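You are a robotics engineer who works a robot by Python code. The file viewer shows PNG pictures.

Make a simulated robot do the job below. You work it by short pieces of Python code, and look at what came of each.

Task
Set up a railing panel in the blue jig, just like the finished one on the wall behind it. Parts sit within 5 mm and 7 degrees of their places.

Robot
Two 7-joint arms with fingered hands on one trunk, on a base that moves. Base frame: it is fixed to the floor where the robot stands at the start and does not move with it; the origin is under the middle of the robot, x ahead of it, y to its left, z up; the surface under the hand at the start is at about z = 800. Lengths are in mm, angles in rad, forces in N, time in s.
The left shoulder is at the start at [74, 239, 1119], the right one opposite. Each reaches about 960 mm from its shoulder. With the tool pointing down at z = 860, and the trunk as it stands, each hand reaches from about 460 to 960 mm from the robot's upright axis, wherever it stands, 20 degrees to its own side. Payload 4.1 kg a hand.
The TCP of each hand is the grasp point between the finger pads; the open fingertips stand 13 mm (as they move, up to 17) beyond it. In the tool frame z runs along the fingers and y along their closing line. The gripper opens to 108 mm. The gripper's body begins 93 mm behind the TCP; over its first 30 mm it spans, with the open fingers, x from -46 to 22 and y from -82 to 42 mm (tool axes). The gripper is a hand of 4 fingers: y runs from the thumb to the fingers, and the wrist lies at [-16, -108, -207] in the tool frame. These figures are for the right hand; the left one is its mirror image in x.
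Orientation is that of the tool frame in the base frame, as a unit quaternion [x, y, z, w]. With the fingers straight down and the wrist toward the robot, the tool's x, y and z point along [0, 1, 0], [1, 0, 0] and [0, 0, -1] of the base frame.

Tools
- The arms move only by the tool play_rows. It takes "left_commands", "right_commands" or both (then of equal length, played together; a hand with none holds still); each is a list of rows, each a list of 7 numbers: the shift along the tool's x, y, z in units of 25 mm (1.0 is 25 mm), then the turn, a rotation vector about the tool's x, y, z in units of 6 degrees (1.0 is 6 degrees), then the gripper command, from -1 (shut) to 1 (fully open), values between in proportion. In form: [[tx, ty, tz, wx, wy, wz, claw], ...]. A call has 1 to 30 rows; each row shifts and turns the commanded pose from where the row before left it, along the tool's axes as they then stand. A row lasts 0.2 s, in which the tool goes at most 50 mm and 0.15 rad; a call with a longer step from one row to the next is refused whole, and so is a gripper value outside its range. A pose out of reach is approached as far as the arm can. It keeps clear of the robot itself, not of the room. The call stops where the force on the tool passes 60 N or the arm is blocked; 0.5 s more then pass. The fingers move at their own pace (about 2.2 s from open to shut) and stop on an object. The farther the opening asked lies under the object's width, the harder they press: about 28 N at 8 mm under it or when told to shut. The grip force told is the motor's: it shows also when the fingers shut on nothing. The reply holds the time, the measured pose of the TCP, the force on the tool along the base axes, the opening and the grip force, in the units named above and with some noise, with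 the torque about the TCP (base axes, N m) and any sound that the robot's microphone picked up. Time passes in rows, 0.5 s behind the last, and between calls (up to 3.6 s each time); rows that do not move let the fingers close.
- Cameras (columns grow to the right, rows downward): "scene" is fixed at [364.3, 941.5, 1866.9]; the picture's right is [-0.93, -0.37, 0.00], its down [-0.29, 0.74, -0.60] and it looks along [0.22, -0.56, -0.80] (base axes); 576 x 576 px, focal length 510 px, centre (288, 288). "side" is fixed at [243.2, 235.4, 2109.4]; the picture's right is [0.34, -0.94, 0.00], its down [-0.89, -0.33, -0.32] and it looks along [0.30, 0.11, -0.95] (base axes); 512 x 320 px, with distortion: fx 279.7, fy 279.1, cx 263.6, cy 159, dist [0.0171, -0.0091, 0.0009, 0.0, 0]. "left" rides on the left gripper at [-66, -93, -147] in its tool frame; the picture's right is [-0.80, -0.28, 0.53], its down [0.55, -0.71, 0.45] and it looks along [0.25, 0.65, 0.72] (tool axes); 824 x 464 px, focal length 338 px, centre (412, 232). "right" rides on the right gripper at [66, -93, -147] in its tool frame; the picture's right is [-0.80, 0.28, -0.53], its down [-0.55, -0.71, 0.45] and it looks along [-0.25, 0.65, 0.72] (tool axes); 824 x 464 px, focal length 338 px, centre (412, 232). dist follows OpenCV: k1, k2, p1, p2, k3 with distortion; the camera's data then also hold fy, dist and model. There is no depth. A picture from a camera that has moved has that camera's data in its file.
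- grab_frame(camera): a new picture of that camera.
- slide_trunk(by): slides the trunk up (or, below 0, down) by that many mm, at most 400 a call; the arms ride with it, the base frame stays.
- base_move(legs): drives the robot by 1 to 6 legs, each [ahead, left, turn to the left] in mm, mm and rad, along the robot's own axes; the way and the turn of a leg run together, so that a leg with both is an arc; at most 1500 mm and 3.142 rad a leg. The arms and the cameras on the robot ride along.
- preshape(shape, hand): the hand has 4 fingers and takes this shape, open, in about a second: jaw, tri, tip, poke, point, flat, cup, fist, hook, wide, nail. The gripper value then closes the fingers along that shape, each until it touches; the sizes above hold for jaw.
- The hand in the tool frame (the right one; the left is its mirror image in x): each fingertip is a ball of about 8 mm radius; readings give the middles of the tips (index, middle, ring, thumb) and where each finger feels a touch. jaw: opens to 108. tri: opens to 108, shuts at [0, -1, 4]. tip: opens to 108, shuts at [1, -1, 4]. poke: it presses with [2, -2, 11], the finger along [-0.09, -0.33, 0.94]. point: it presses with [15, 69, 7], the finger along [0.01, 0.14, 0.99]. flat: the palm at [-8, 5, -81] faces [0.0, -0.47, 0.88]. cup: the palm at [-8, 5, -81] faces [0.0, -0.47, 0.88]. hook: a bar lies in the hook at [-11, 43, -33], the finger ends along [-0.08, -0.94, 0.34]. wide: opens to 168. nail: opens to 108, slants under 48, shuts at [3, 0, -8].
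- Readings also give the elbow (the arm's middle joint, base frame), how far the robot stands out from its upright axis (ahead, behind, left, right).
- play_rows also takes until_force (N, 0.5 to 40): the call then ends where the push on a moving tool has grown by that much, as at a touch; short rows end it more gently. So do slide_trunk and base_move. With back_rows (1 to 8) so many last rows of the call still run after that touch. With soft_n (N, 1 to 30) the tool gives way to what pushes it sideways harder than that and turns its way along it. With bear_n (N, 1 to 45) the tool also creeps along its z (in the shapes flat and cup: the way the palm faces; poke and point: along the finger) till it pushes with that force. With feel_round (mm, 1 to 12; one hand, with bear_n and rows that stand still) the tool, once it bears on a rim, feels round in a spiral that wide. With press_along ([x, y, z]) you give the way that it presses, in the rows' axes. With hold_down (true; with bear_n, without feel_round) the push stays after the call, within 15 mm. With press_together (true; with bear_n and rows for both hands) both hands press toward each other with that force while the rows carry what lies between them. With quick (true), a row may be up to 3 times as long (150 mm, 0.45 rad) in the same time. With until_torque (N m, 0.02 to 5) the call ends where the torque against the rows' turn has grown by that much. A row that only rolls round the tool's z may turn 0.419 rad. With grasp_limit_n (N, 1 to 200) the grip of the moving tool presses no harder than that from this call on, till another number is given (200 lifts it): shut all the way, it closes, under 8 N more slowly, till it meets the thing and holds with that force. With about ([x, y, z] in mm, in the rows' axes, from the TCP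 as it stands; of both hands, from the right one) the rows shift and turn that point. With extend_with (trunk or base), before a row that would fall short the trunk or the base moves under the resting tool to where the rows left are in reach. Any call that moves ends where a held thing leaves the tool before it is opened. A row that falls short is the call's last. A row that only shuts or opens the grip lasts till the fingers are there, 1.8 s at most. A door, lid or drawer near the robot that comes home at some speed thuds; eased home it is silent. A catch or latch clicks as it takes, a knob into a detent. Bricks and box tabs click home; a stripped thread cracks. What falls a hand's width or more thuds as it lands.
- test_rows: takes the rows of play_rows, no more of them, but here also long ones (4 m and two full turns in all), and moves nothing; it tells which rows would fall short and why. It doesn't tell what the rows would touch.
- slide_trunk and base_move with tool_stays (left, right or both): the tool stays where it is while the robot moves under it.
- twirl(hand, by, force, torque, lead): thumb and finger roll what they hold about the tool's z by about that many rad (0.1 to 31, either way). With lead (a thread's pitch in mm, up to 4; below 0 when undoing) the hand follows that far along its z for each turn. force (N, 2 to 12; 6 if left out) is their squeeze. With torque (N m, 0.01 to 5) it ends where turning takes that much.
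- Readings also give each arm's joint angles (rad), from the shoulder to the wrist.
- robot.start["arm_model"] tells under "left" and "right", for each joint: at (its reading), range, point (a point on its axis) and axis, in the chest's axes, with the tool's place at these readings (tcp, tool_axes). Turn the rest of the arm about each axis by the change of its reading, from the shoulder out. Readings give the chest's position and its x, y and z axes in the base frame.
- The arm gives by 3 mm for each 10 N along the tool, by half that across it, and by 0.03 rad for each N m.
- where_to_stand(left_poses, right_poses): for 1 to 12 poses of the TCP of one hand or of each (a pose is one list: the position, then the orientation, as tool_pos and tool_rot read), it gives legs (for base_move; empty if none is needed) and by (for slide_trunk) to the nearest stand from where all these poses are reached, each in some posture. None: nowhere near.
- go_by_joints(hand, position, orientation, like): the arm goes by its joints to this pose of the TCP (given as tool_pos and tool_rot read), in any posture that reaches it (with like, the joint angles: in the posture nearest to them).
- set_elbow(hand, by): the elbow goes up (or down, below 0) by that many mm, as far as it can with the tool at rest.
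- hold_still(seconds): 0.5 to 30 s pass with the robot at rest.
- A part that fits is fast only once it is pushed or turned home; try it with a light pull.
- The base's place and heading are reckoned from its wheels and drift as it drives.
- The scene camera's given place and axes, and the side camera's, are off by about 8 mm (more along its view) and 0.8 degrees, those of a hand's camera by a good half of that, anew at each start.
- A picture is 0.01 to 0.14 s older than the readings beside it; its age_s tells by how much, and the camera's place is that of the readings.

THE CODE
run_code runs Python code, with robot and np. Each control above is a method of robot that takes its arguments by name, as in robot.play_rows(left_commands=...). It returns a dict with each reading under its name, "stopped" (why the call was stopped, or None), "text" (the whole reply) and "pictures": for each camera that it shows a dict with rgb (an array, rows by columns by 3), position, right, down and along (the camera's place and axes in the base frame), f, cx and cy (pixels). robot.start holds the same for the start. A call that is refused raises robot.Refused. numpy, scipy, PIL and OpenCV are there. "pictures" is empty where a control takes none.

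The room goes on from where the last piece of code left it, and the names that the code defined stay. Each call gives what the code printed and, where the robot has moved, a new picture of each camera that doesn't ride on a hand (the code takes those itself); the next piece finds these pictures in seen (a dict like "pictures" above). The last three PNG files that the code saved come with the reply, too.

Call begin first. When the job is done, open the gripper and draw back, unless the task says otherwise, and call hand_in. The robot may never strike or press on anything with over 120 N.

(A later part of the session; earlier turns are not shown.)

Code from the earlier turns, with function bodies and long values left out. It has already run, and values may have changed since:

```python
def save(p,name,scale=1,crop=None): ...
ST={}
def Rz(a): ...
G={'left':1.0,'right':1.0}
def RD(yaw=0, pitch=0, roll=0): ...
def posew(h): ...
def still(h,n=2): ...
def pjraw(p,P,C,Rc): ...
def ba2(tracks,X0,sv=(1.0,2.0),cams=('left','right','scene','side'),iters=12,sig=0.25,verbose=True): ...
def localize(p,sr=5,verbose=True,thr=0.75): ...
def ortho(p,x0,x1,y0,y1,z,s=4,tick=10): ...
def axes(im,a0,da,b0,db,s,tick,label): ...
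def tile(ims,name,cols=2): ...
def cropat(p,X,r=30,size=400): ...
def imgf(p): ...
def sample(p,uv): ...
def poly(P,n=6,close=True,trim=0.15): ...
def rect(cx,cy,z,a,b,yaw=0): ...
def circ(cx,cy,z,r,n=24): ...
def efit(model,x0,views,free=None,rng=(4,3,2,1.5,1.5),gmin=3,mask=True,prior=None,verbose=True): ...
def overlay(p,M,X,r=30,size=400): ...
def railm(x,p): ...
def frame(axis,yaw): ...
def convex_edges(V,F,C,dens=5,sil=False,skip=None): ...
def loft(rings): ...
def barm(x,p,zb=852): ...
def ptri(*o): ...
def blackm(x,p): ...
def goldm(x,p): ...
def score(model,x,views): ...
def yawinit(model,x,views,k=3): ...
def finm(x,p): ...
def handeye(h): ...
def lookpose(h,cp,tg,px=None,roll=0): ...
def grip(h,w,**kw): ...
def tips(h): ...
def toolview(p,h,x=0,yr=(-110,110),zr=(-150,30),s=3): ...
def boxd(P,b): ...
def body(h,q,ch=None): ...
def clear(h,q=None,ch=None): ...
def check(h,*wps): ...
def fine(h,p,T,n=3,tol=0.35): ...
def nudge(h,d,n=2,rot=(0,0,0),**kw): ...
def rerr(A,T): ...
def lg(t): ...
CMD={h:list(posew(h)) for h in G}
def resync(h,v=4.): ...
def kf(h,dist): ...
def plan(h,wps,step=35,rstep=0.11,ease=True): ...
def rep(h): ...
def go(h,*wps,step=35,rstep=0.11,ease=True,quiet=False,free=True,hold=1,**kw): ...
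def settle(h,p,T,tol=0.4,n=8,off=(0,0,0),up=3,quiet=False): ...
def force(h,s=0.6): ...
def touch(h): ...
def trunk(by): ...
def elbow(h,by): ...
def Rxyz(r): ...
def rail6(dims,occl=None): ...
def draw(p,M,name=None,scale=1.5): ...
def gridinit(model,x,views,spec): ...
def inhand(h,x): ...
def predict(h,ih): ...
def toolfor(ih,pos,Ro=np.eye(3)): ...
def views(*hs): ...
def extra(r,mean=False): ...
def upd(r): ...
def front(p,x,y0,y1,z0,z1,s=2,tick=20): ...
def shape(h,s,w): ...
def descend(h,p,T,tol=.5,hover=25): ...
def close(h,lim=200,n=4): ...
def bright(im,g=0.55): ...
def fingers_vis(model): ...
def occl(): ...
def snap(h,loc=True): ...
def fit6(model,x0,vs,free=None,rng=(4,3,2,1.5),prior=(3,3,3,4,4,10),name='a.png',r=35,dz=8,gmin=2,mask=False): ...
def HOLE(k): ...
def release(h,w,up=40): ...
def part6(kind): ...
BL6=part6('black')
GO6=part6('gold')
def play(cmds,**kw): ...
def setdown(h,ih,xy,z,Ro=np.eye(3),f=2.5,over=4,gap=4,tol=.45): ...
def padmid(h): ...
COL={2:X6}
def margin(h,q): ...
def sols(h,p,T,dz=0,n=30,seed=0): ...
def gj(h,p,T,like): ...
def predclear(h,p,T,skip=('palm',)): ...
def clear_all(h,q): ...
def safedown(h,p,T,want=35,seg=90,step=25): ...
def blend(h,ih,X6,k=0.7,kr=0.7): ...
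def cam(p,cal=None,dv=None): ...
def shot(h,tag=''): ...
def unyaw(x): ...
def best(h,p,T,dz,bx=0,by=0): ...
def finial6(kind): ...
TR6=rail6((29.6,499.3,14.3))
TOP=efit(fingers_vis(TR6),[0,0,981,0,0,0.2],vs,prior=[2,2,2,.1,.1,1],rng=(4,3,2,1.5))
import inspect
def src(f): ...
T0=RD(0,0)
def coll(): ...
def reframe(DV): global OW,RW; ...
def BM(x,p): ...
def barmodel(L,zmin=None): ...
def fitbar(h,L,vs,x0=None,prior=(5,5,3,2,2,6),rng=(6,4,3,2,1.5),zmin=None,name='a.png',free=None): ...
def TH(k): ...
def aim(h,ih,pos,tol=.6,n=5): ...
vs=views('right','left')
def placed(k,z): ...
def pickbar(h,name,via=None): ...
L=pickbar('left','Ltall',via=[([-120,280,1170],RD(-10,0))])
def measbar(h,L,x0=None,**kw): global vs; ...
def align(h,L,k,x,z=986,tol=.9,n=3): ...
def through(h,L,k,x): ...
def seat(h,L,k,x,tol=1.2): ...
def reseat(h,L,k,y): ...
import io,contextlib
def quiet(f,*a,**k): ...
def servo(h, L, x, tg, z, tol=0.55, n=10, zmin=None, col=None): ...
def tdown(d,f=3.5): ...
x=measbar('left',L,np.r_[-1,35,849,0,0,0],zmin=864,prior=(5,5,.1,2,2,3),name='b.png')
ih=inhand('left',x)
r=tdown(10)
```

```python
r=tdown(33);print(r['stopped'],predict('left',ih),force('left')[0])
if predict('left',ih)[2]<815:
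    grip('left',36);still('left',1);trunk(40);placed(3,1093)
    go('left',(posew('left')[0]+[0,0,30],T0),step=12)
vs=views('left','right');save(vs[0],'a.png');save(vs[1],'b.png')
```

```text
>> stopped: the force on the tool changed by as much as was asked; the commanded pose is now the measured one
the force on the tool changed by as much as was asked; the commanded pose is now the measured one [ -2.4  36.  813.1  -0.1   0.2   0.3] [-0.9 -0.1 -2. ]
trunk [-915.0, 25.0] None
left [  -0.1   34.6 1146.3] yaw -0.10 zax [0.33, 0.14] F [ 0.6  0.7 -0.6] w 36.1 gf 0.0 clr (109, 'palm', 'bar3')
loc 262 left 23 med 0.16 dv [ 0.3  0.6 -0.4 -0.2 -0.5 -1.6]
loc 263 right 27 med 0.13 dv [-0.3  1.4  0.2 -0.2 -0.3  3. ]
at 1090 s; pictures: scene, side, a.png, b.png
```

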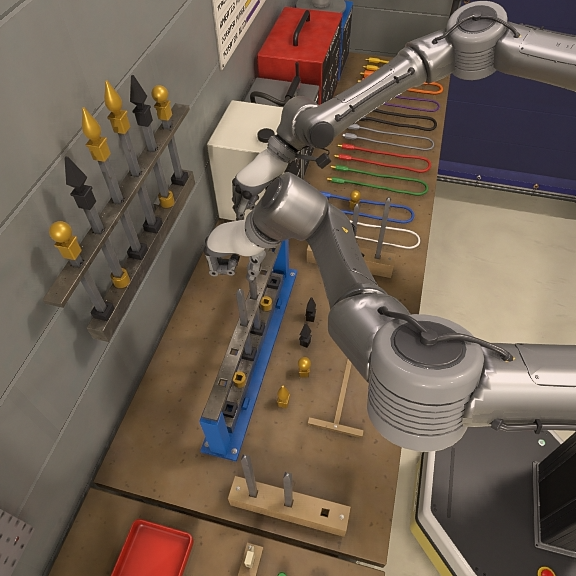

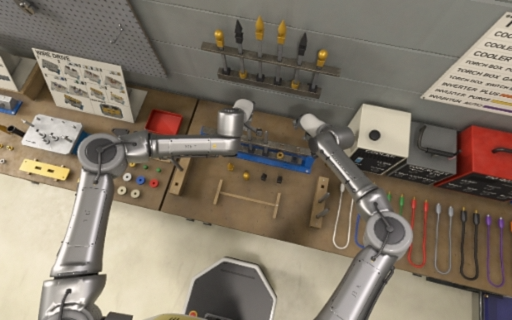

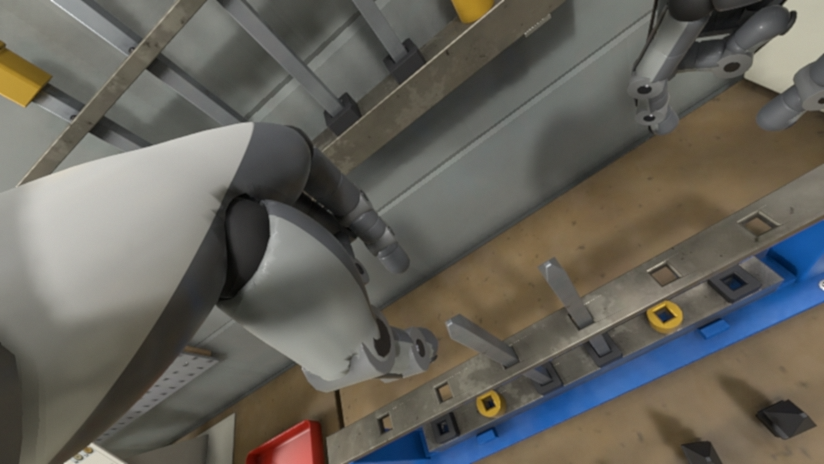

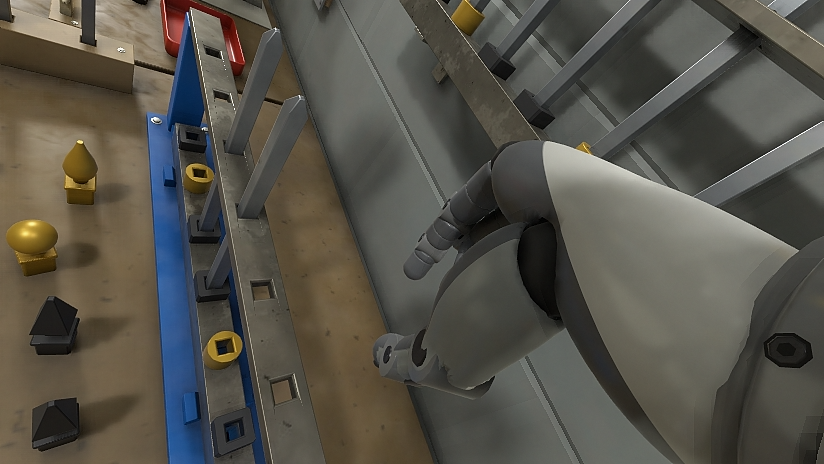

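```python
t=fit6(TR6,TOP,vs,free=[0,1,5],name=None,rng=(2,1.5,1.5),mask=True);print(TOP)
for k in(0,1,4,5):
    c=fit6(GO6 if k in(1,4) else BL6,COL[k],vs,free=[0,1,5],name=None,rng=(2,1.5))
L=pickbar('left','Lmid',via=[([-40,180,1160],T0)])
w=[([-100,322,1240],T0),([0,105,1240],T0)]
check('left',*w)
go('left',*w,step=20);still('left',4)
x=measbar('left',L)
```

```text
[-0.83, 0.52, 980.48, 0.15, -0.06, 0.16] n 170 mad 0.48
[ -1.1   0.5 980.5   0.2  -0.1   0.2]
[-0.12, -174.6, 847.2, 0.0, 0.0, 0.88] n 79 mad 0.27
[-0.41, -104.92, 847.2, 0.0, 0.0, 0.58] n 112 mad 0.22
[-0.61, 104.92, 847.2, 0.0, 0.0, 2.28] n 113 mad 0.20
[0.05, 174.36, 847.2, 0.0, 0.0, -0.37] n 85 mad 0.19
check left [(106, 'palm', 'Lmid'), (116, 'palm', 'bar3'), (138, 'palm', 'Lshort'), (140, 'palm', 'model')] ikerr 0.0 q [1.16, 1.27, -1.49, 1.92, 0.76, -0.86, 1.3] elb [-466.   542.3 1418.3]
   every row is in reach
predclear (101, 'wrist', 'Lmid')
loc 264 left 16 med 0.22 dv [ 0.7 -0.6  0.3 -0.5 -0.3 -2.9]
[-94.27, 328.08, -98.51, 325.14, 1058.2, -0.53, 12.0, 10.0, 1.5] n 35 mad 0.20
settle n 2 e [-0.05, 0.26, 0.0] left [ -98.9  326.  1038.2] yaw -0.10 zax [0.16, -0.01] F [-0.1 -0.1 -0.3] w 36.1 gf 0.1 clr (39, 'palm', 'Lmid')
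left [ -99.   325.1 1038.8] yaw -0.10 zax [0.09, 0.08] F [-0.3 -0.3 -0.3] w 6.5 gf 19.6 clr (38, 'palm', 'Lmid')
  tips [[-2.0, 7.6, 3.6], [9.0, -3.0, -62.8], [26.5, -4.8, -70.9], [-0.2, -13.8, 3.4]] touch [[-2.5, 3.8, 3.7], None, None, [-0.6, -7.7, 3.6]]
F [ 0.  -0.1 -2.8]
left [ -97.   325.6 1097.7] yaw -0.10 zax [0.08, -0.09] F [ 0.5  0.3 -1.8] w 6.5 gf 20.0 clr (94, 'palm', 'Lmid')
check left [(130, 'palm', 'model'), (171, 'palm', 'Lshort'), (187, 'palm', 'wall'), (227, 'wrist', 'Lshort')] ikerr 0.0 q [1.51, 0.79, -1.46, 1.6, 1.03, -1.14, 1.3] elb [-334.3  378.6 1467.2]
   every row is in reach
left [  -0.4  105.8 1239.4] yaw -0.10 zax [0.09, 0.08] F [ 0.1  0.6 -3. ] w 5.2 gf 19.8 clr (134, 'palm', 'model')
loc 265 left 26 med 0.15 dv [ 0.4 -0.5 -0.3 -0.7 -0.6  0.4]
loc 266 right 27 med 0.19 dv [-0.   1.2  0.   0.8  0.1  3.6]
coarse [   0.3  102.  1013.2   -1.    -0.5    0. ]
[1.83, 105.12, 1011.06, 0.12, -0.98, -4.8] n 53 mad 0.26
  top [  -2.4  104.8 1257.2] tcp [  -0.4  105.7 1239.4]
at 1116 s; pictures: scene, side, a.png
```

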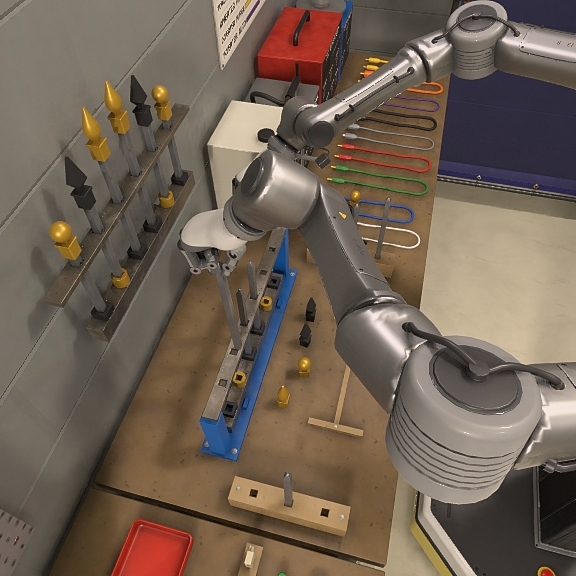

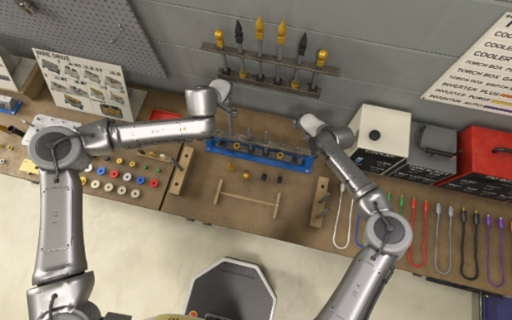

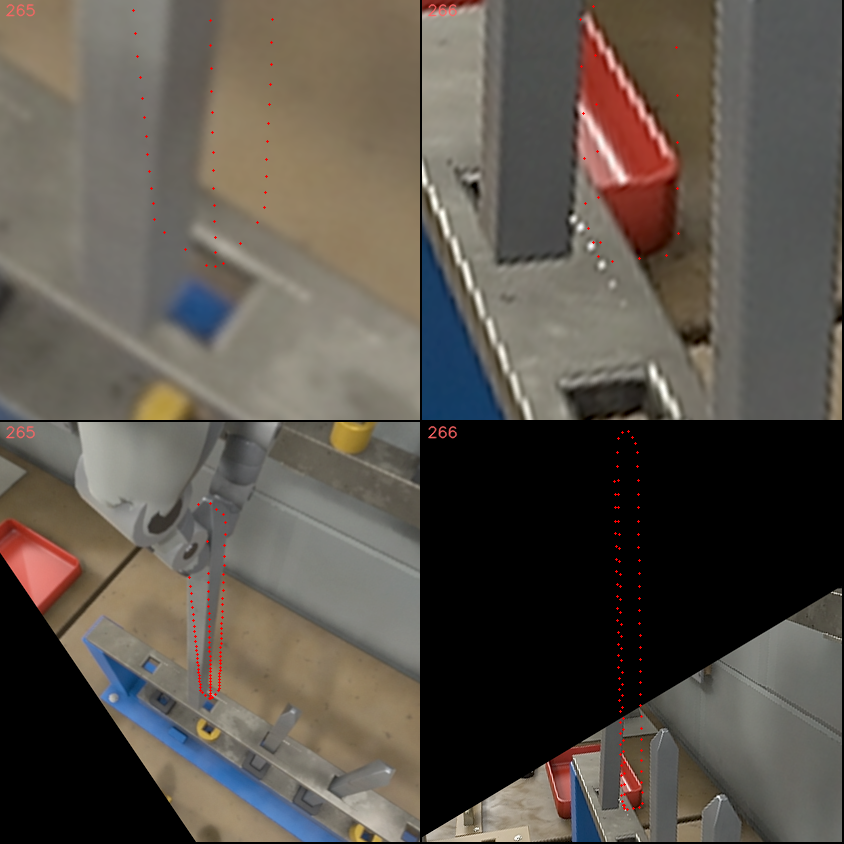

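```python
s_=inspect.getsource(measbar).replace('np.arange(-10,10.1,2)','np.arange(-24,14.1,2)').replace('np.arange(-6,6.1,2)','np.arange(-8,8.1,2)');exec(s_)
w=[([40,-125,1090],RD(52,18))]
check('right',*w);go('right',*w)
x=measbar('left',L);print(ST['left_touch'],ST['left_fingertips'])
```

```text
check right [(103, 'palm', 'model'), (109, 'palm', 'bar2')] ikerr 0.0 q [1.26, 0.75, -1.4, 1.23, 1.94, -0.38, -0.5] elb [-343.3 -403.8 1368.2]
   every row is in reach
right [  40.  -123.8 1092.4] yaw 52.23 zax [11.24, 13.75] F [-0.1 -0.4  0.1] w 36.5 gf 0.1 clr (105, 'palm', 'model')
loc 267 left 26 med 0.11 dv [ 0.5 -0.3 -0.3 -0.8 -0.7  0. ]
loc 268 right 26 med 0.16 dv [ 0.6  0.6  0.9  1.2 -0.8  1.9]
coarse [ -13.9  107.9 1013.2    0.5    3.1    0. ]
[-13.99, 107.95, 1011.27, 1.01, 2.8, -0.16] n 137 mad 0.14
  top [  -2.   103.6 1257.1] tcp [  -0.4  105.6 1239.4]
[[-1.7, 4.0, 3.9], None, None, [-0.9, -8.1, 3.0]] [[-1.0, 9.3, 4.5], [8.8, -2.6, -64.1], [26.5, -4.8, -70.9], [0.0, -12.6, 2.6]]
at 1117 s; pictures: scene, side, a.png
```

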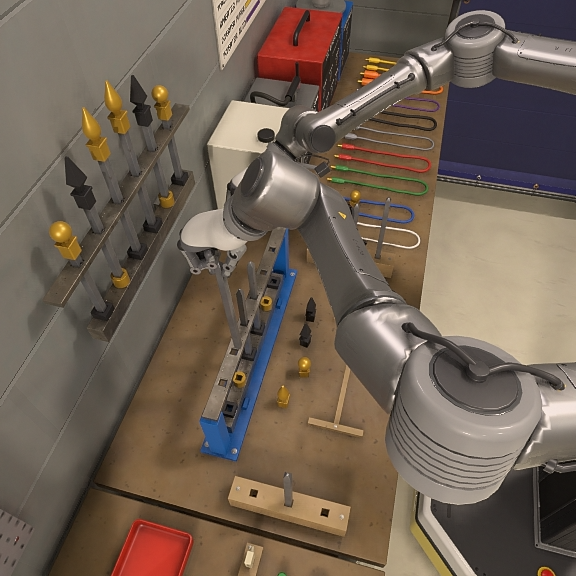

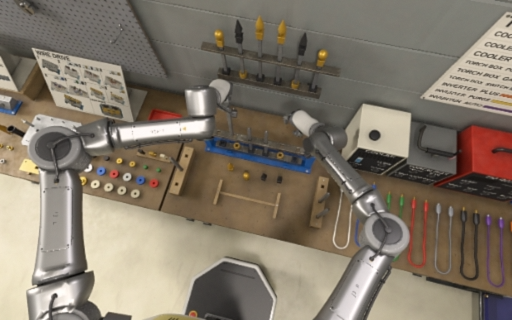

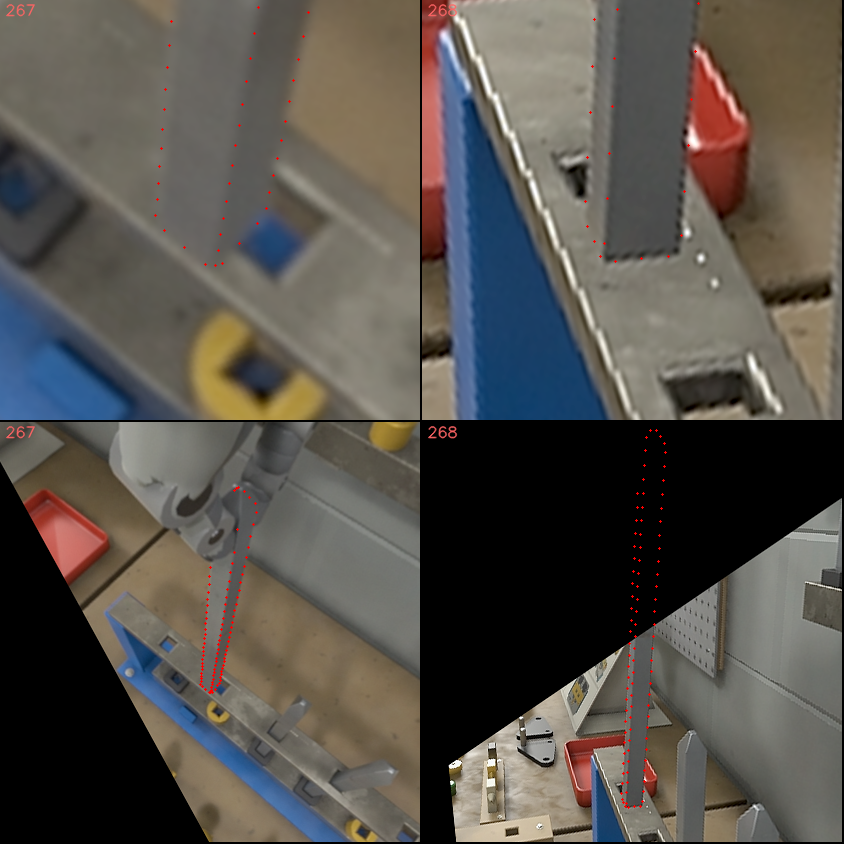

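```python
TOP[0]=-0.95
x=align('left',L,4,x)
x=through('left',L,4,x)
```

```text
aim 2 [ -0.3 104.6 985.7  -0.1  -0.3   0.2]
loc 269 left 20 med 0.11 dv [ 0.5  0.4  0.1 -0.2 -1.  -0.8]
loc 270 right 26 med 0.15 dv [ 0.6  0.5  0.8  1.9 -1.   1.4]
[1.1, 106.12, 984.01, 0.39, -0.71, -0.15] n 152 mad 0.14
  top [  -2.   104.4 1230.2] tcp [   1.   106.6 1214.2]
  err [2.4 0.9]
aim 0 [ -1.4 105.  986.3   0.2  -0.3  -0.2]
loc 271 left 21 med 0.11 dv [ 0.2 -0.4  0.  -1.2 -0.4  0.1]
loc 272 right 25 med 0.16 dv [ 0.4  0.5  0.8  1.8 -1.   1.1]
[-2.25, 106.06, 987.5, 0.3, 0.01, -0.23] n 148 mad 0.14
  top [  -2.2  104.8 1233.7] tcp [   0.3  106.6 1216.7]
  err [-0.9  0.9]
aim 2 [ -0.8 103.6 985.7  -0.2   0.   -0.2]
loc 273 left 21 med 0.14 dv [ 0.4  0.9  0.2  0.6 -0.8  0.7]
loc 274 right 27 med 0.11 dv [ 0.5  0.5  0.9  1.6 -0.9  1.6]
[-0.29, 105.2, 984.41, 0.01, -0.09, -0.12] n 148 mad 0.17
  top [  -0.7  105.2 1230.6] tcp [   1.7  106.2 1215. ]
  err [ 1.1 -0. ]
Traceback (most recent call last):
  File "code122", line 2, in <module>
    x=align('left',L,4,x)
  File "code113", line 6, in align
    raise RuntimeError('not aligned')
RuntimeError: not aligned
at 1129 s; pictures: scene, side, a.png
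```

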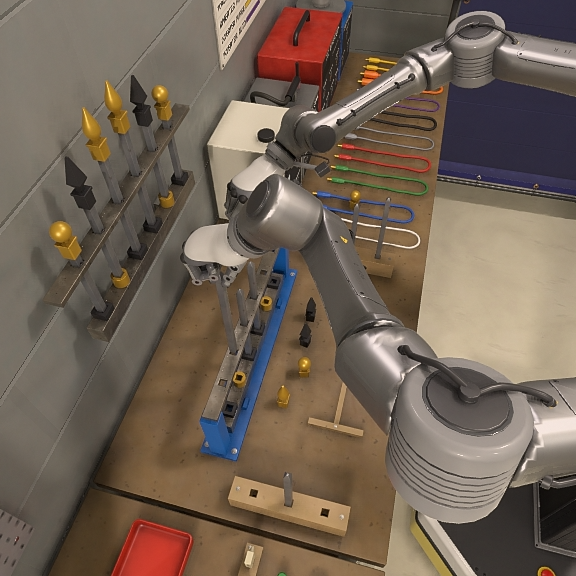

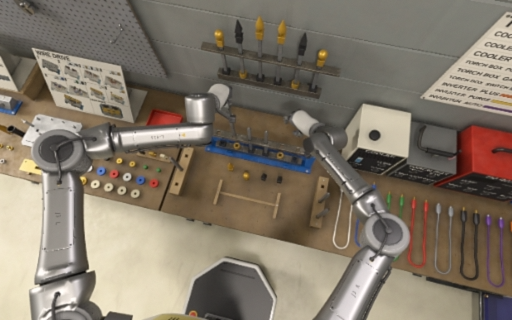

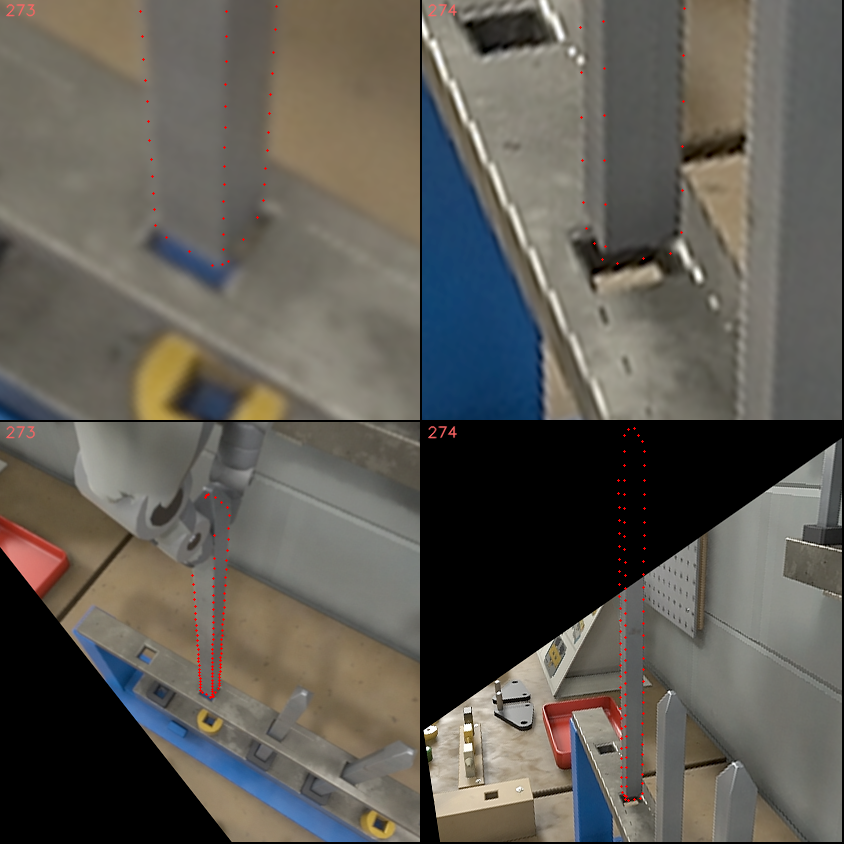

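```python
def other(h): return 'left' if h=='right' else 'right'
def ZC(k): return 847.2+(22 if k in(1,4) else 14)
def through(h,L,k,x):
    ih=inhand(h,x);o=other(h)
    r=tdown(x[2]-968,3)
    if r['stopped']: print(predict(h,ih),force(h)[0]);raise RuntimeError('stopped at top rail')
    go(o,(CMD[o][0]+[0,0,35],None),quiet=True)
    zc=ZC(k);tg=(COL[k][:2]+HOLE(k)[:2])/2
    p,T=toolfor(ih,np.r_[(TH(k)[:2]+tg)/2,zc+12]);r=go(h,(p,T),step=5,ease=False,until_force=3,quiet=True)
    if r['stopped']: print(predict(h,ih),force(h)[0]);raise RuntimeError('stopped between')
    still(h,2);x=measbar(h,L,predict(h,ih),zmin=zc-3);print('  collar err',x[:2]-tg);return x
def servo(h,L,x,tg,z,tol=.6,n=10,zmin=None,Ro=np.eye(3)):
    for i in range(n):
        if np.abs(x[:2]-tg).max()<tol and abs(x[2]-z)<7: return x
        ih=inhand(h,x);p,T=toolfor(ih,np.r_[tg,z],Ro@Rz(np.radians(x[5]*.5)));resync(h,.5)
        for j in range(3):
            go(h,(p+[0,0,1.5+1.5*np.random.rand()],T),(p,T),quiet=True)
            if np.abs(predict(h,ih)[:2]-tg).max()<tol+.2: break
        still(h,2);pr=predict(h,ih)
        x=quiet(measbar,h,L,pr,zmin=zmin,prior=(5,5,.3,2,2,2))
        print(i,j,'pred',np.round(pr[:2]-tg,1),'seen',np.round(x[:2]-tg,1),'z %.1f'%x[2],np.round(x[3:],1))
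    if np.abs(x[:2]-tg).max()<tol: return x
    raise RuntimeError('servo failed')
def seat(h,L,k,x,tol=.65):
    global XX,IH
    zc=ZC(k);tg=(COL[k][:2]+HOLE(k)[:2])/2;d=(TH(k)[:2]-tg)/110*.6
    x=servo(h,L,x,tg,zc+7,tol=tol,zmin=zc-3,Ro=Rxyz(np.degrees([-d[1],d[0],0])));IH=ih=inhand(h,x)
    r=tdown(x[2]-807);y=predict(h,ih);print('foot',y,'F',force(h)[0])
    v=views(h,other(h));tile([cropat(p,[*HOLE(k)[:2],z],40,420) for z in(860,980) for p in v],'a.png',2)
    return y
x=through('left',L,4,x)
y=seat('left',L,4,x)
```

```text
>> stopped in row 18 (left hand): the force on the tool changed by as much as was asked; the commanded pose now lies on the row's line, as far along as the tool got
[ -2.7 107.  892.5   0.2   0.3   0.3] [-0.7  0.  -3. ]
Traceback (most recent call last):
  File "code123", line 31, in <module>
    x=through('left',L,4,x)
  File "code123", line 10, in through
    if r['stopped']: print(predict(h,ih),force(h)[0]);raise RuntimeError('stopped between')
                                                      ^^^^^^^^^^^^^^^^^^^^^^^^^^^^^^^^^^^^^
RuntimeError: stopped between
at 1139 s; pictures: scene, side
```

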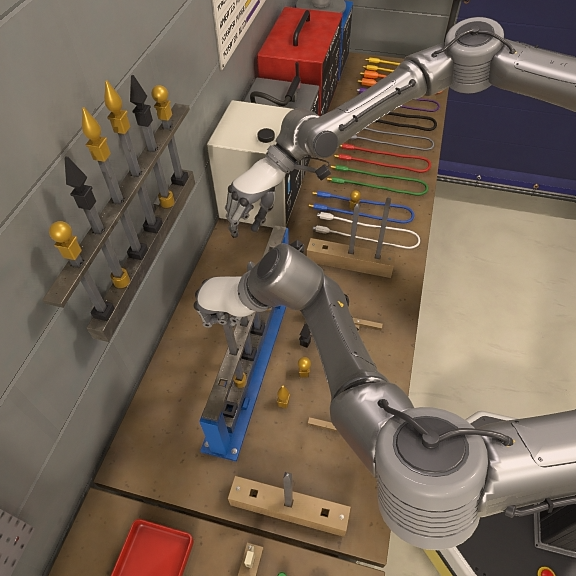

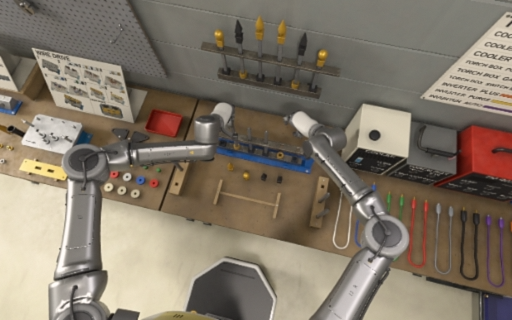

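```python
rep('left');print(ST['left_touch'])
x=measbar('left',L,np.array([-2.7,107,892.5,.2,.3,.3]),zmin=866,name='b.png')
y=seat('left',L,4,x)
```

```text
left [   3.8  108.2 1097. ] yaw 0.67 zax [5.3, -2.47] F [-0.7  0.4 -3.3] w 5.6 gf 20.2 clr (87, 'palm', 'bar3')
[[-1.4, 3.8, 4.2], None, None, [0.4, -7.0, 2.2]]
loc 275 left 14 med 0.11 dv [-0.2 -0.2  0.3 -0.2  0.1 -1.2]
loc 276 right 24 med 0.15 dv [-0.2  0.4  1.2  1.7 -0.5 -0.9]
[-1.72, 104.66, 892.97, -0.06, 0.04, 0.85] n 94 mad 0.16
  top [  -1.6  104.9 1139.2] tcp [   3.8  108.2 1097. ]
0 2 pred [-0.4 -0.9] seen [-2.2 -1. ] z 873.5 [-1.   1.1 -0.8]
1 2 pred [1.5 1.1] seen [ 0.3 -0.4] z 875.3 [ 0.  -0.4 -0.4]
  >> stopped: the force on the tool changed by as much as was asked; the commanded pose is now the measured one
foot [ -1.2 104.8 834.   -0.1  -0.3  -0.4] F [-0.1  0.1 -1.6]
loc 281 left 8 med 0.07 dv [ 0.5 -0.1  0.4  0.2 -0.7 -0.7]
loc 282 right 19 med 0.23 dv [ 0.7  0.8 -0.4 -0.7 -0.   0.2]
at 1151 s; pictures: scene, side, b.png, a.png
```

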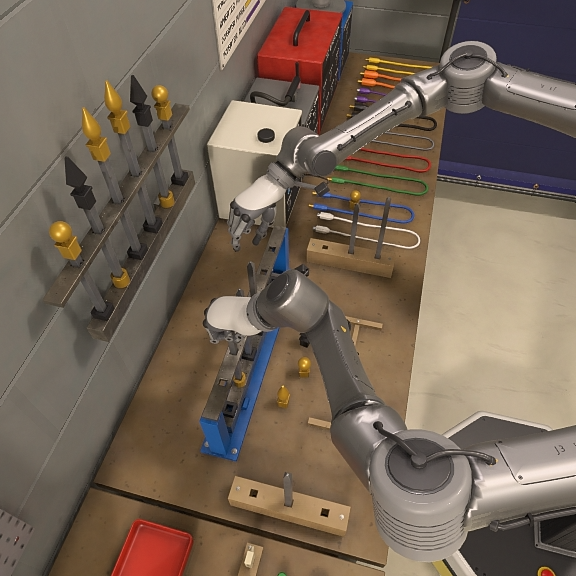

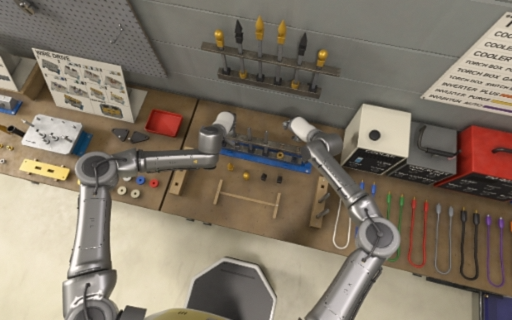

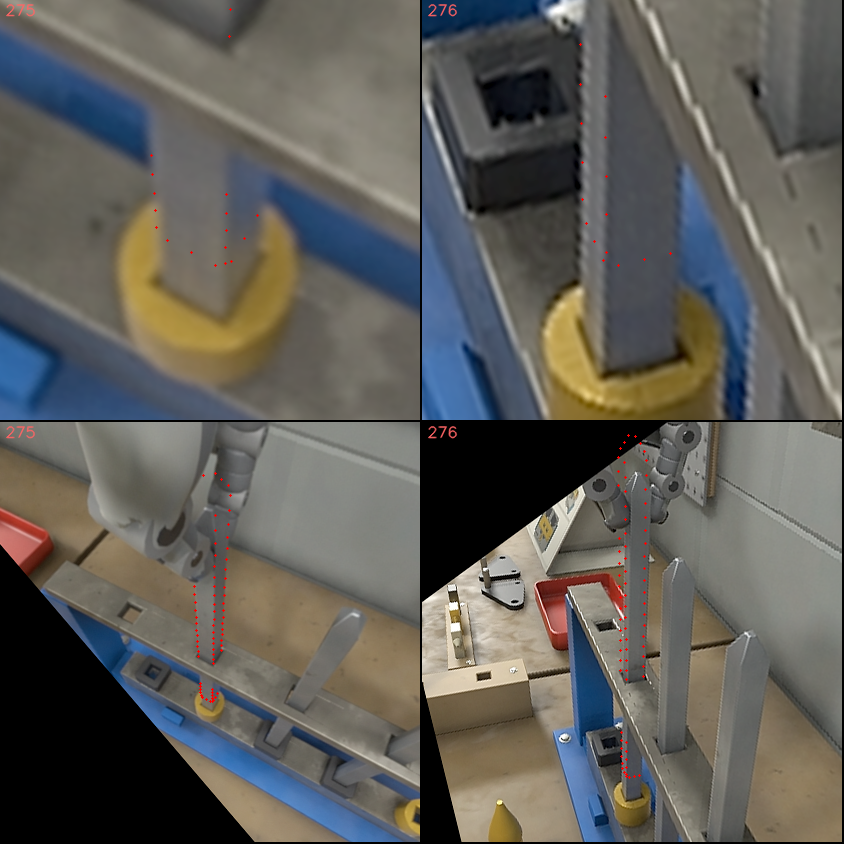

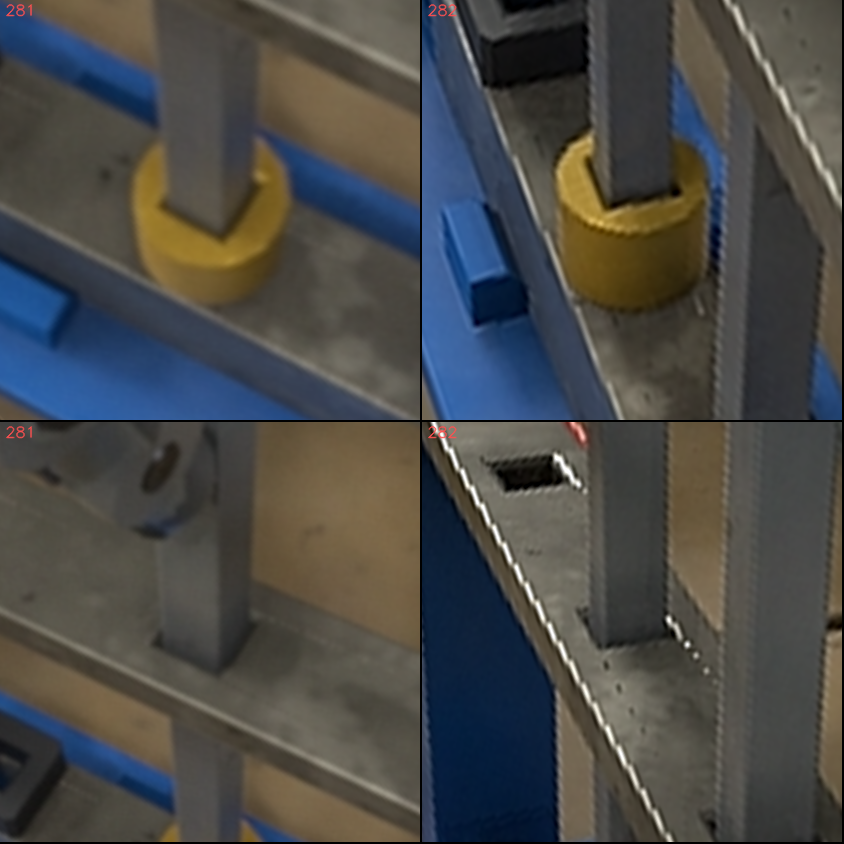

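```python
rep('left');print('foot by hand height',posew('left')[0][2]-229)
def letgo(h,k,z):
    grip(h,36);still(h,1);up=min(70,ST['trunk travel left (down, up)'][1]-20);trunk(up);placed(k,z)
    p=posew(h)[0];go(h,([p[0],p[1],max(p[2]+5,z+45)],T0),step=12)
def tipfit(k,z,vs):
    H=HOLE(k);return fitbar(None or 'left',z-812,vs,x0=np.r_[H[:2],812,0,0,0],zmin=ZC(k)+3,prior=(2,2,3,1,1,3),rng=(3,2,1.5))
if posew('left')[0][2]<1044:
    letgo('left',4,1058.2);vs=views('left','right');tipfit(4,1058.2,vs)
```

```text
left [   0.2  107.2 1041.2] yaw 0.59 zax [7.28, -1.6] F [ 0.6  0.4 -1.8] w 6.2 gf 19.9 clr (55, 'palm', 'bar3')
foot by hand height 812.2
trunk [-903.0, 37.0] None
left [   0.5  106.5 1115.2] yaw 0.06 zax [0.23, -0.26] F [-0.7  0.7  0. ] w 38.4 gf 0.1 clr (102, 'palm', 'bar3')
loc 283 left 24 med 0.17 dv [-0.2  1.1  0.5 -0.  -0.3 -0.9]
loc 284 right 30 med 0.19 dv [ 0.9  0.6  0.   0.6 -0.2  0.4]
[-0.19, 103.81, 809.49, -0.23, -0.15, -0.65] n 71 mad 0.14
  top [  -0.8  104.8 1055.7] tcp [   0.5  106.5 1115.2]
at 1156 s; pictures: scene, side, a.png
```

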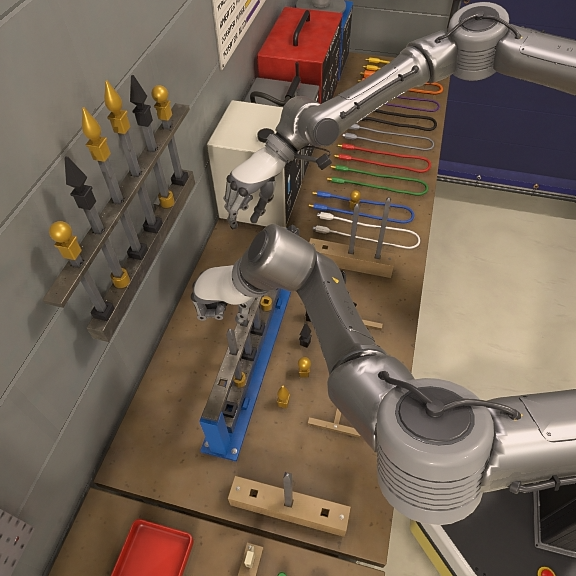

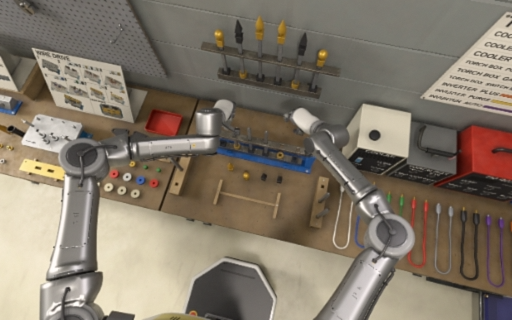

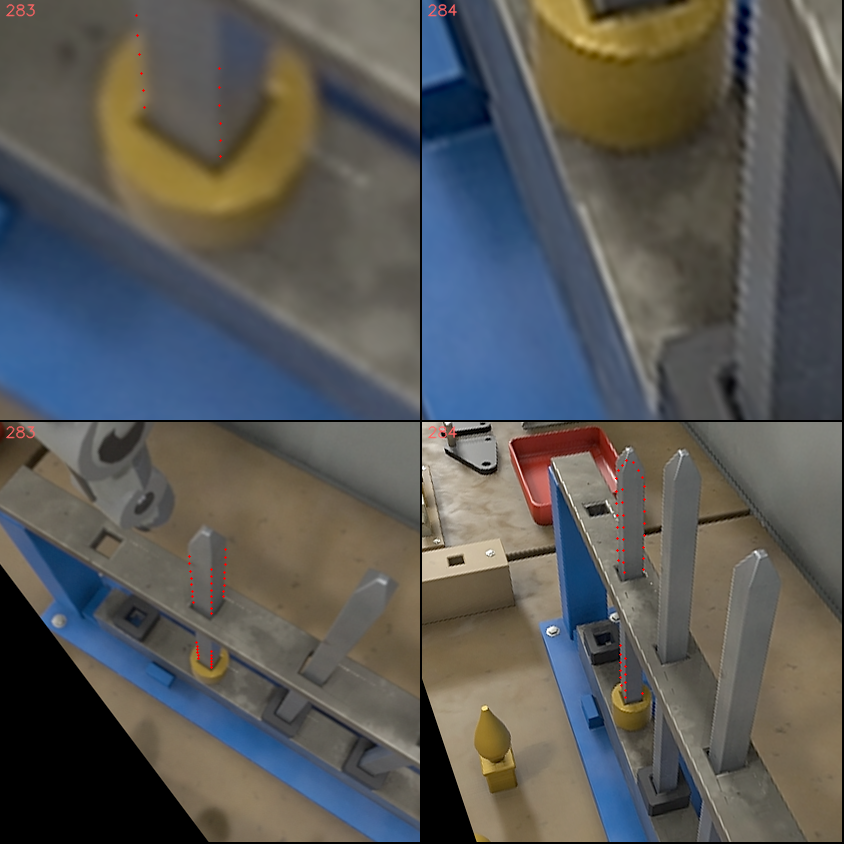

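```python
go('right',([40,-125,1100],RD(52,18)),quiet=True)
L=pickbar('left','Lshort',via=[([-40,200,1130],T0)])
w=[([-165,322,1205],T0),([0,175,1205],T0)]
check('left',*w)
go('left',*w,step=20);still('left',4)
x=measbar('left',L)
```

```text
check left [(106, 'palm', 'Lshort'), (120, 'palm', 'bar4'), (124, 'palm', 'bar3'), (170, 'palm', 'model')] ikerr 0.0 q [1.04, 1.36, -1.5, 2.11, 0.57, -0.89, 1.44] elb [-505.5  566.9 1400.8]
   every row is in reach
predclear (101, 'wrist', 'Lshort')
loc 285 left 20 med 0.24 dv [-0.4  1.2  0.4  0.7  0.3  0.3]
[-168.21, 324.94, -171.72, 323.32, 1023.3, 4.77, 12.0, 10.0, 1.5] n 31 mad 0.17
settle n 2 e [-0.21, 0.21, -0.3] left [-171.7  323.3 1003. ] yaw -0.26 zax [-0.08, 0.09] F [-1.3 -0.5 -0.3] w 38.4 gf 0.0 clr (39, 'palm', 'Lshort')
left [-171.4  323.3 1002.9] yaw -0.26 zax [-0.08, 0.09] F [0.4 0.2 0.3] w 5.9 gf 20.1 clr (39, 'palm', 'Lshort')
  tips [[-1.3, 6.9, 3.5], [9.0, -3.1, -62.8], [27.1, -4.4, -70.7], [0.4, -14.5, 2.9]] touch [[-2.4, 3.9, 4.0], None, None, [-0.2, -8.2, 3.0]]
F [ 0.3 -0.1 -2.1]
left [-172.2  322.3 1063.4] yaw 0.22 zax [-0.08, 0.09] F [-0.2  0.6 -2.3] w 5.8 gf 20.0 clr (96, 'palm', 'Lshort')
check left [(130, 'palm', 'model'), (187, 'palm', 'wall'), (243, 'palm', 'toprail'), (247, 'palm', 'bar4')] ikerr 0.0 q [1.49, 0.92, -1.47, 1.64, 1.06, -1.08, 1.21] elb [-358.4  425.  1435.1]
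   every row is in reach
left [  -0.7  176.4 1205.2] yaw 0.06 zax [-0.01, -0.16] F [-0.1  0.2 -1.9] w 5.1 gf 19.8 clr (134, 'palm', 'model')
loc 286 left 27 med 0.15 dv [-0.2  0.9  0.3  0.2 -0.1  1.1]
loc 287 right 25 med 0.13 dv [ 0.7  1.3  1.1  1.7 -1.   0.9]
coarse [ -12.4  176.2 1014.     0.     3.1    0. ]
[-12.0, 176.57, 1013.58, -0.2, 2.9, -0.36] n 130 mad 0.15
  top [  -1.3  177.3 1224.6] tcp [   0.   176.7 1205.3]
at 1184 s; pictures: scene, side, a.png
```

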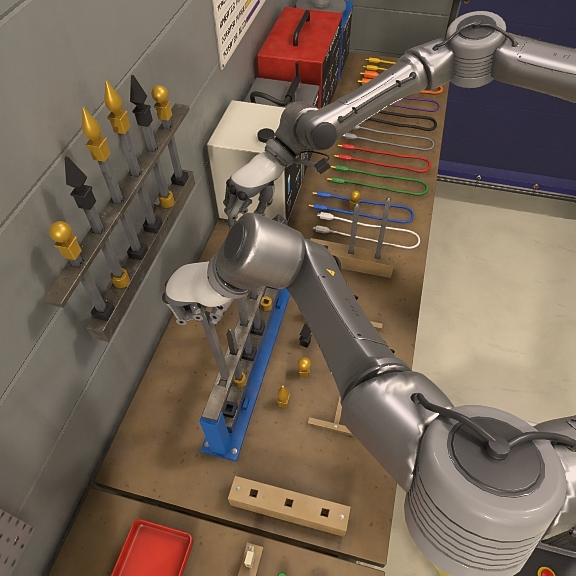

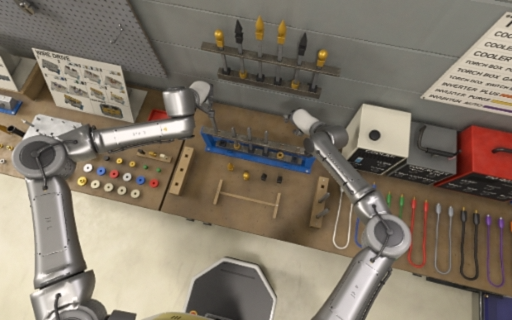

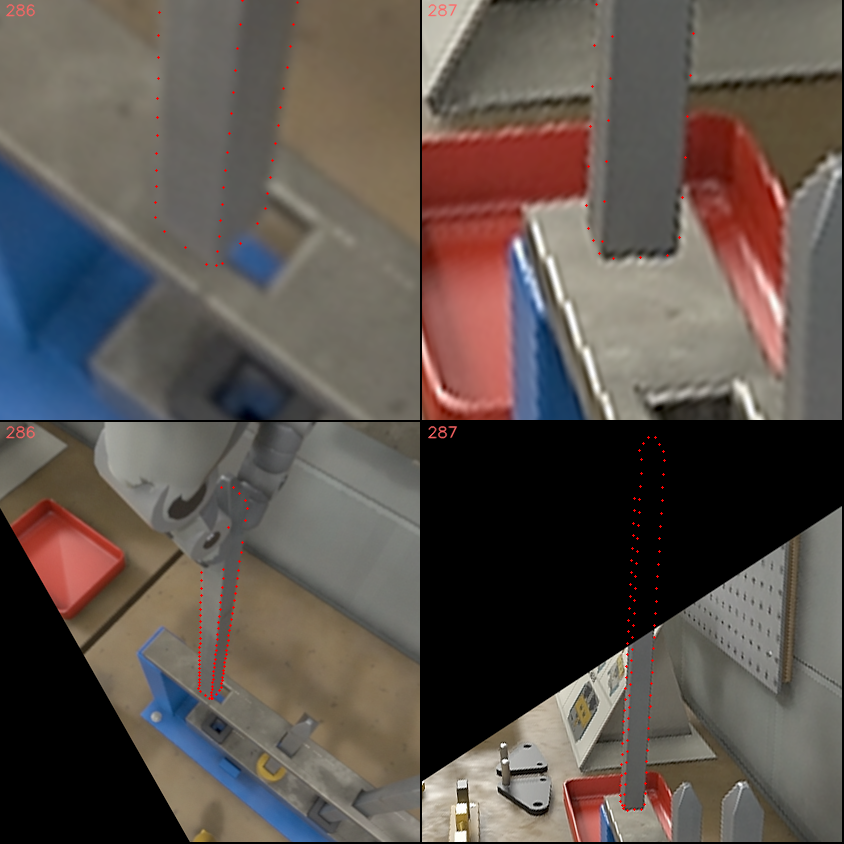

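```python
def sane(h,L,x):
    d=posew(h)[0][2]-x[2]-(L-20)
    if abs(d)>6: raise RuntimeError('stale measure %.1f'%d)
x=servo('left',L,x,TH(5)[:2],987,tol=.9);sane('left',L,x)
x=through('left',L,5,x);sane('left',L,x)
y=seat('left',L,5,x);rep('left')
```

```text
0 0 pred [ 0.4 -0.1] seen [-1.5  0.6] z 987.0 [-0.1  0.4 -0.5]
1 0 pred [ 0.4 -0.4] seen [-0.9 -1.6] z 987.2 [-0.4  0.2 -0.2]
2 0 pred [-0.3  0.5] seen [-0.1 -0.3] z 987.4 [ 0.1 -0.1 -0.3]
loc 294 left 15 med 0.16 dv [-0.4  0.8  0.6 -0.2 -0.3 -0.5]
loc 295 right 26 med 0.13 dv [-0.5  1.   1.2  1.9  0.3  1.6]
[-1.3, 175.83, 872.4, 0.94, 0.0, -0.36] n 120 mad 0.12
  top [  -1.3  172.4 1083.7] tcp [   1.5  173.  1065.5]
  collar err [-1.1  1.4]
0 1 pred [-0.1  0.3] seen [ 0.7 -1.1] z 868.4 [-1.2 -0.5 -1. ]
1 2 pred [-0.2 -0.5] seen [0.7 0.2] z 869.2 [ 0.1 -0.6 -0.6]
2 1 pred [ 0.6 -0.4] seen [ 0.7 -0.9] z 868.8 [-0.4 -0.6 -0.2]
3 0 pred [-0.6  0.6] seen [0.6 0. ] z 866.3 [-0.6 -0.6  0.2]
  >> stopped: the force on the tool changed by as much as was asked; the commanded pose is now the measured one
foot [  1.  174.6 812.4  -0.6  -0.6   0. ] F [ 0.7 -1.9 -0.9]
loc 304 left 7 med 0.20 dv [-0.8  0.1  0.4 -0.5  0.2 -0.7]
loc 305 right 22 med 0.19 dv [ 0.7 -0.2  0.5  1.4  0.2  1.2]
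left [   0.6  174.2 1004.8] yaw 1.91 zax [3.6, 0.83] F [ 1.4 -1.8 -1.8] w 4.7 gf 19.5 clr (51, 'palm', 'bar4')
at 1207 s; pictures: scene, side, a.png
```

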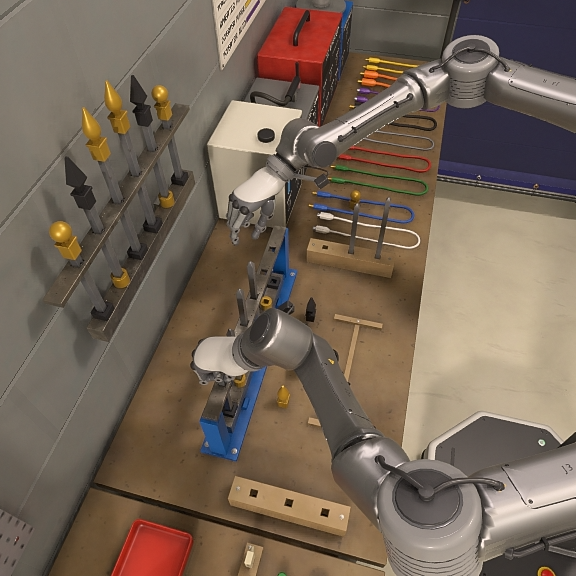

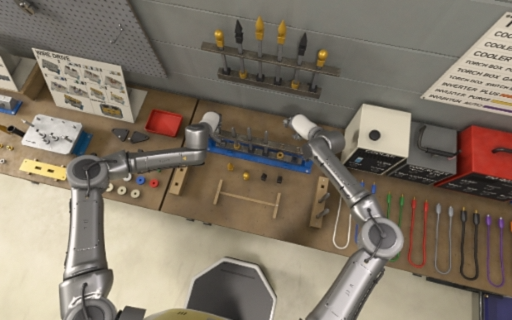

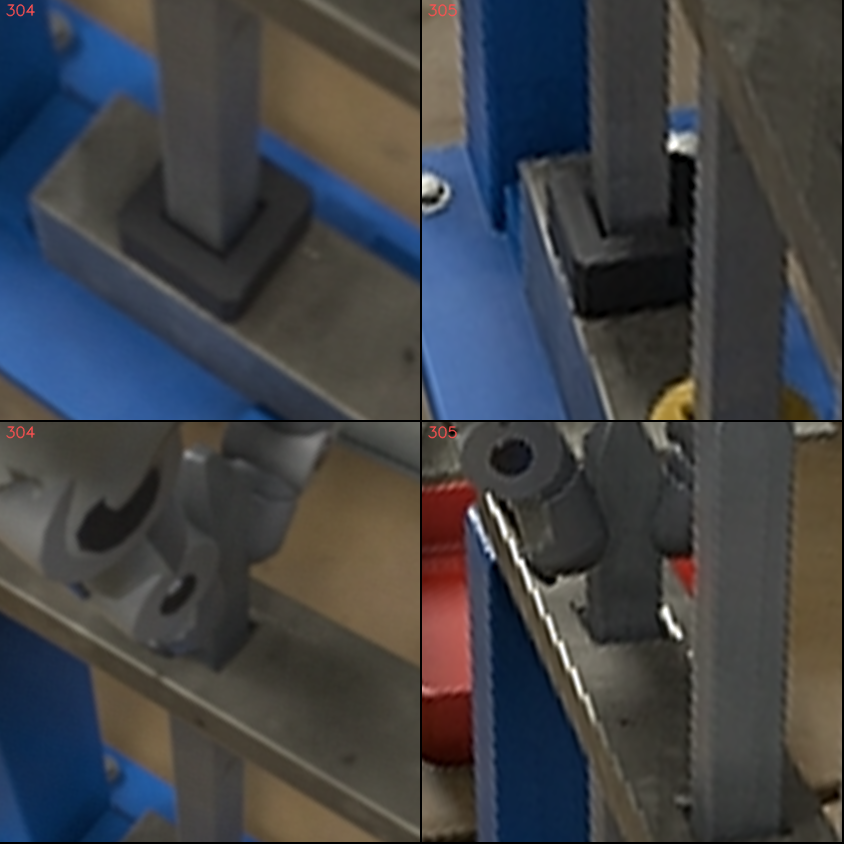

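```python
letgo('left',5,1023.3)
go('right',([10,-190,1160],RD(25,5)),quiet=True)
w=[([10,175,1135],RD(-15,3)),([45,130,1115],RD(-52,18))]
check('left',*w);go('left',*w)
L=pickbar('right','Rmid',via=[([-110,-290,1150],RD(8,0))])
w=[([-235,-245,1150],T0),([-110,-170,1240],T0),([0,-105,1240],T0)]
check('right',*w)
go('right',*w,step=20);still('right',4)
x=measbar('right',L)
```

```text
trunk [-905.0, 35.0] None
left [   1.3  173.7 1078.7] yaw 0.06 zax [0.07, -0.25] F [ 0.7  0.3 -0.6] w 35.8 gf 0.1 clr (98, 'palm', 'bar4')
check left [(98, 'palm', 'model'), (109, 'palm', 'bar4')] ikerr 0.0 q [1.27, 0.79, -1.32, 1.24, 1.9, -0.47, -0.47] elb [-348.8  406.2 1365.6]
   every row is in reach
left [  44.5  131.8 1115. ] yaw -52.11 zax [11.05, -13.83] F [-0.6  0.5 -0.7] w 35.8 gf 0.0 clr (100, 'palm', 'model')
check right [(154, 'palm', 'model'), (182, 'palm', 'bar2'), (250, 'palm', 'Rmid'), (252, 'palm', 'bar3')] ikerr 258.7 q [2.36, 0.8, -2.54, 2.45, 2.83, 0.71, -0.3] elb [-429.4 -323.2 1696.8]
   right hand would fall short: row 1, 2 (row 1: joint 3, 5 at its end (1 is at the shoulder); short by 139.0 mm and 0.279 rad; another posture of the arm reaches the last pose; with extend_with the robot looks for a place from which the rows are in reach)
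  >> right hand out of reach, approached as far as the arm can: row 2 (row 2: joint 3, 5 at its end (1 is at the shoulder); short by 12.0 mm and 0.035 rad)
Traceback (most recent call last):
  File "code128", line 5, in <module>
    L=pickbar('right','Rmid',via=[([-110,-290,1150],RD(8,0))])
  File "code111", line 8, in pickbar
    go(h,*w,quiet=True)
    ~~^^^^^^^^^^^^^^^^^
  File "code28", line 23, in go
    if (r['stopped'] or e>8) and not any(k in kw for k in('until_force','bear_n','soft_n')): raise RuntimeError('go stopped/short %s %.1f'%(r['stopped'],e))
                                                                                             ^^^^^^^^^^^^^^^^^^^^^^^^^^^^^^^^^^^^^^^^^^^^^^^^^^^^^^^^^^^^^^^
RuntimeError: go stopped/short None 269.9
at 1218 s; pictures: scene, side
```

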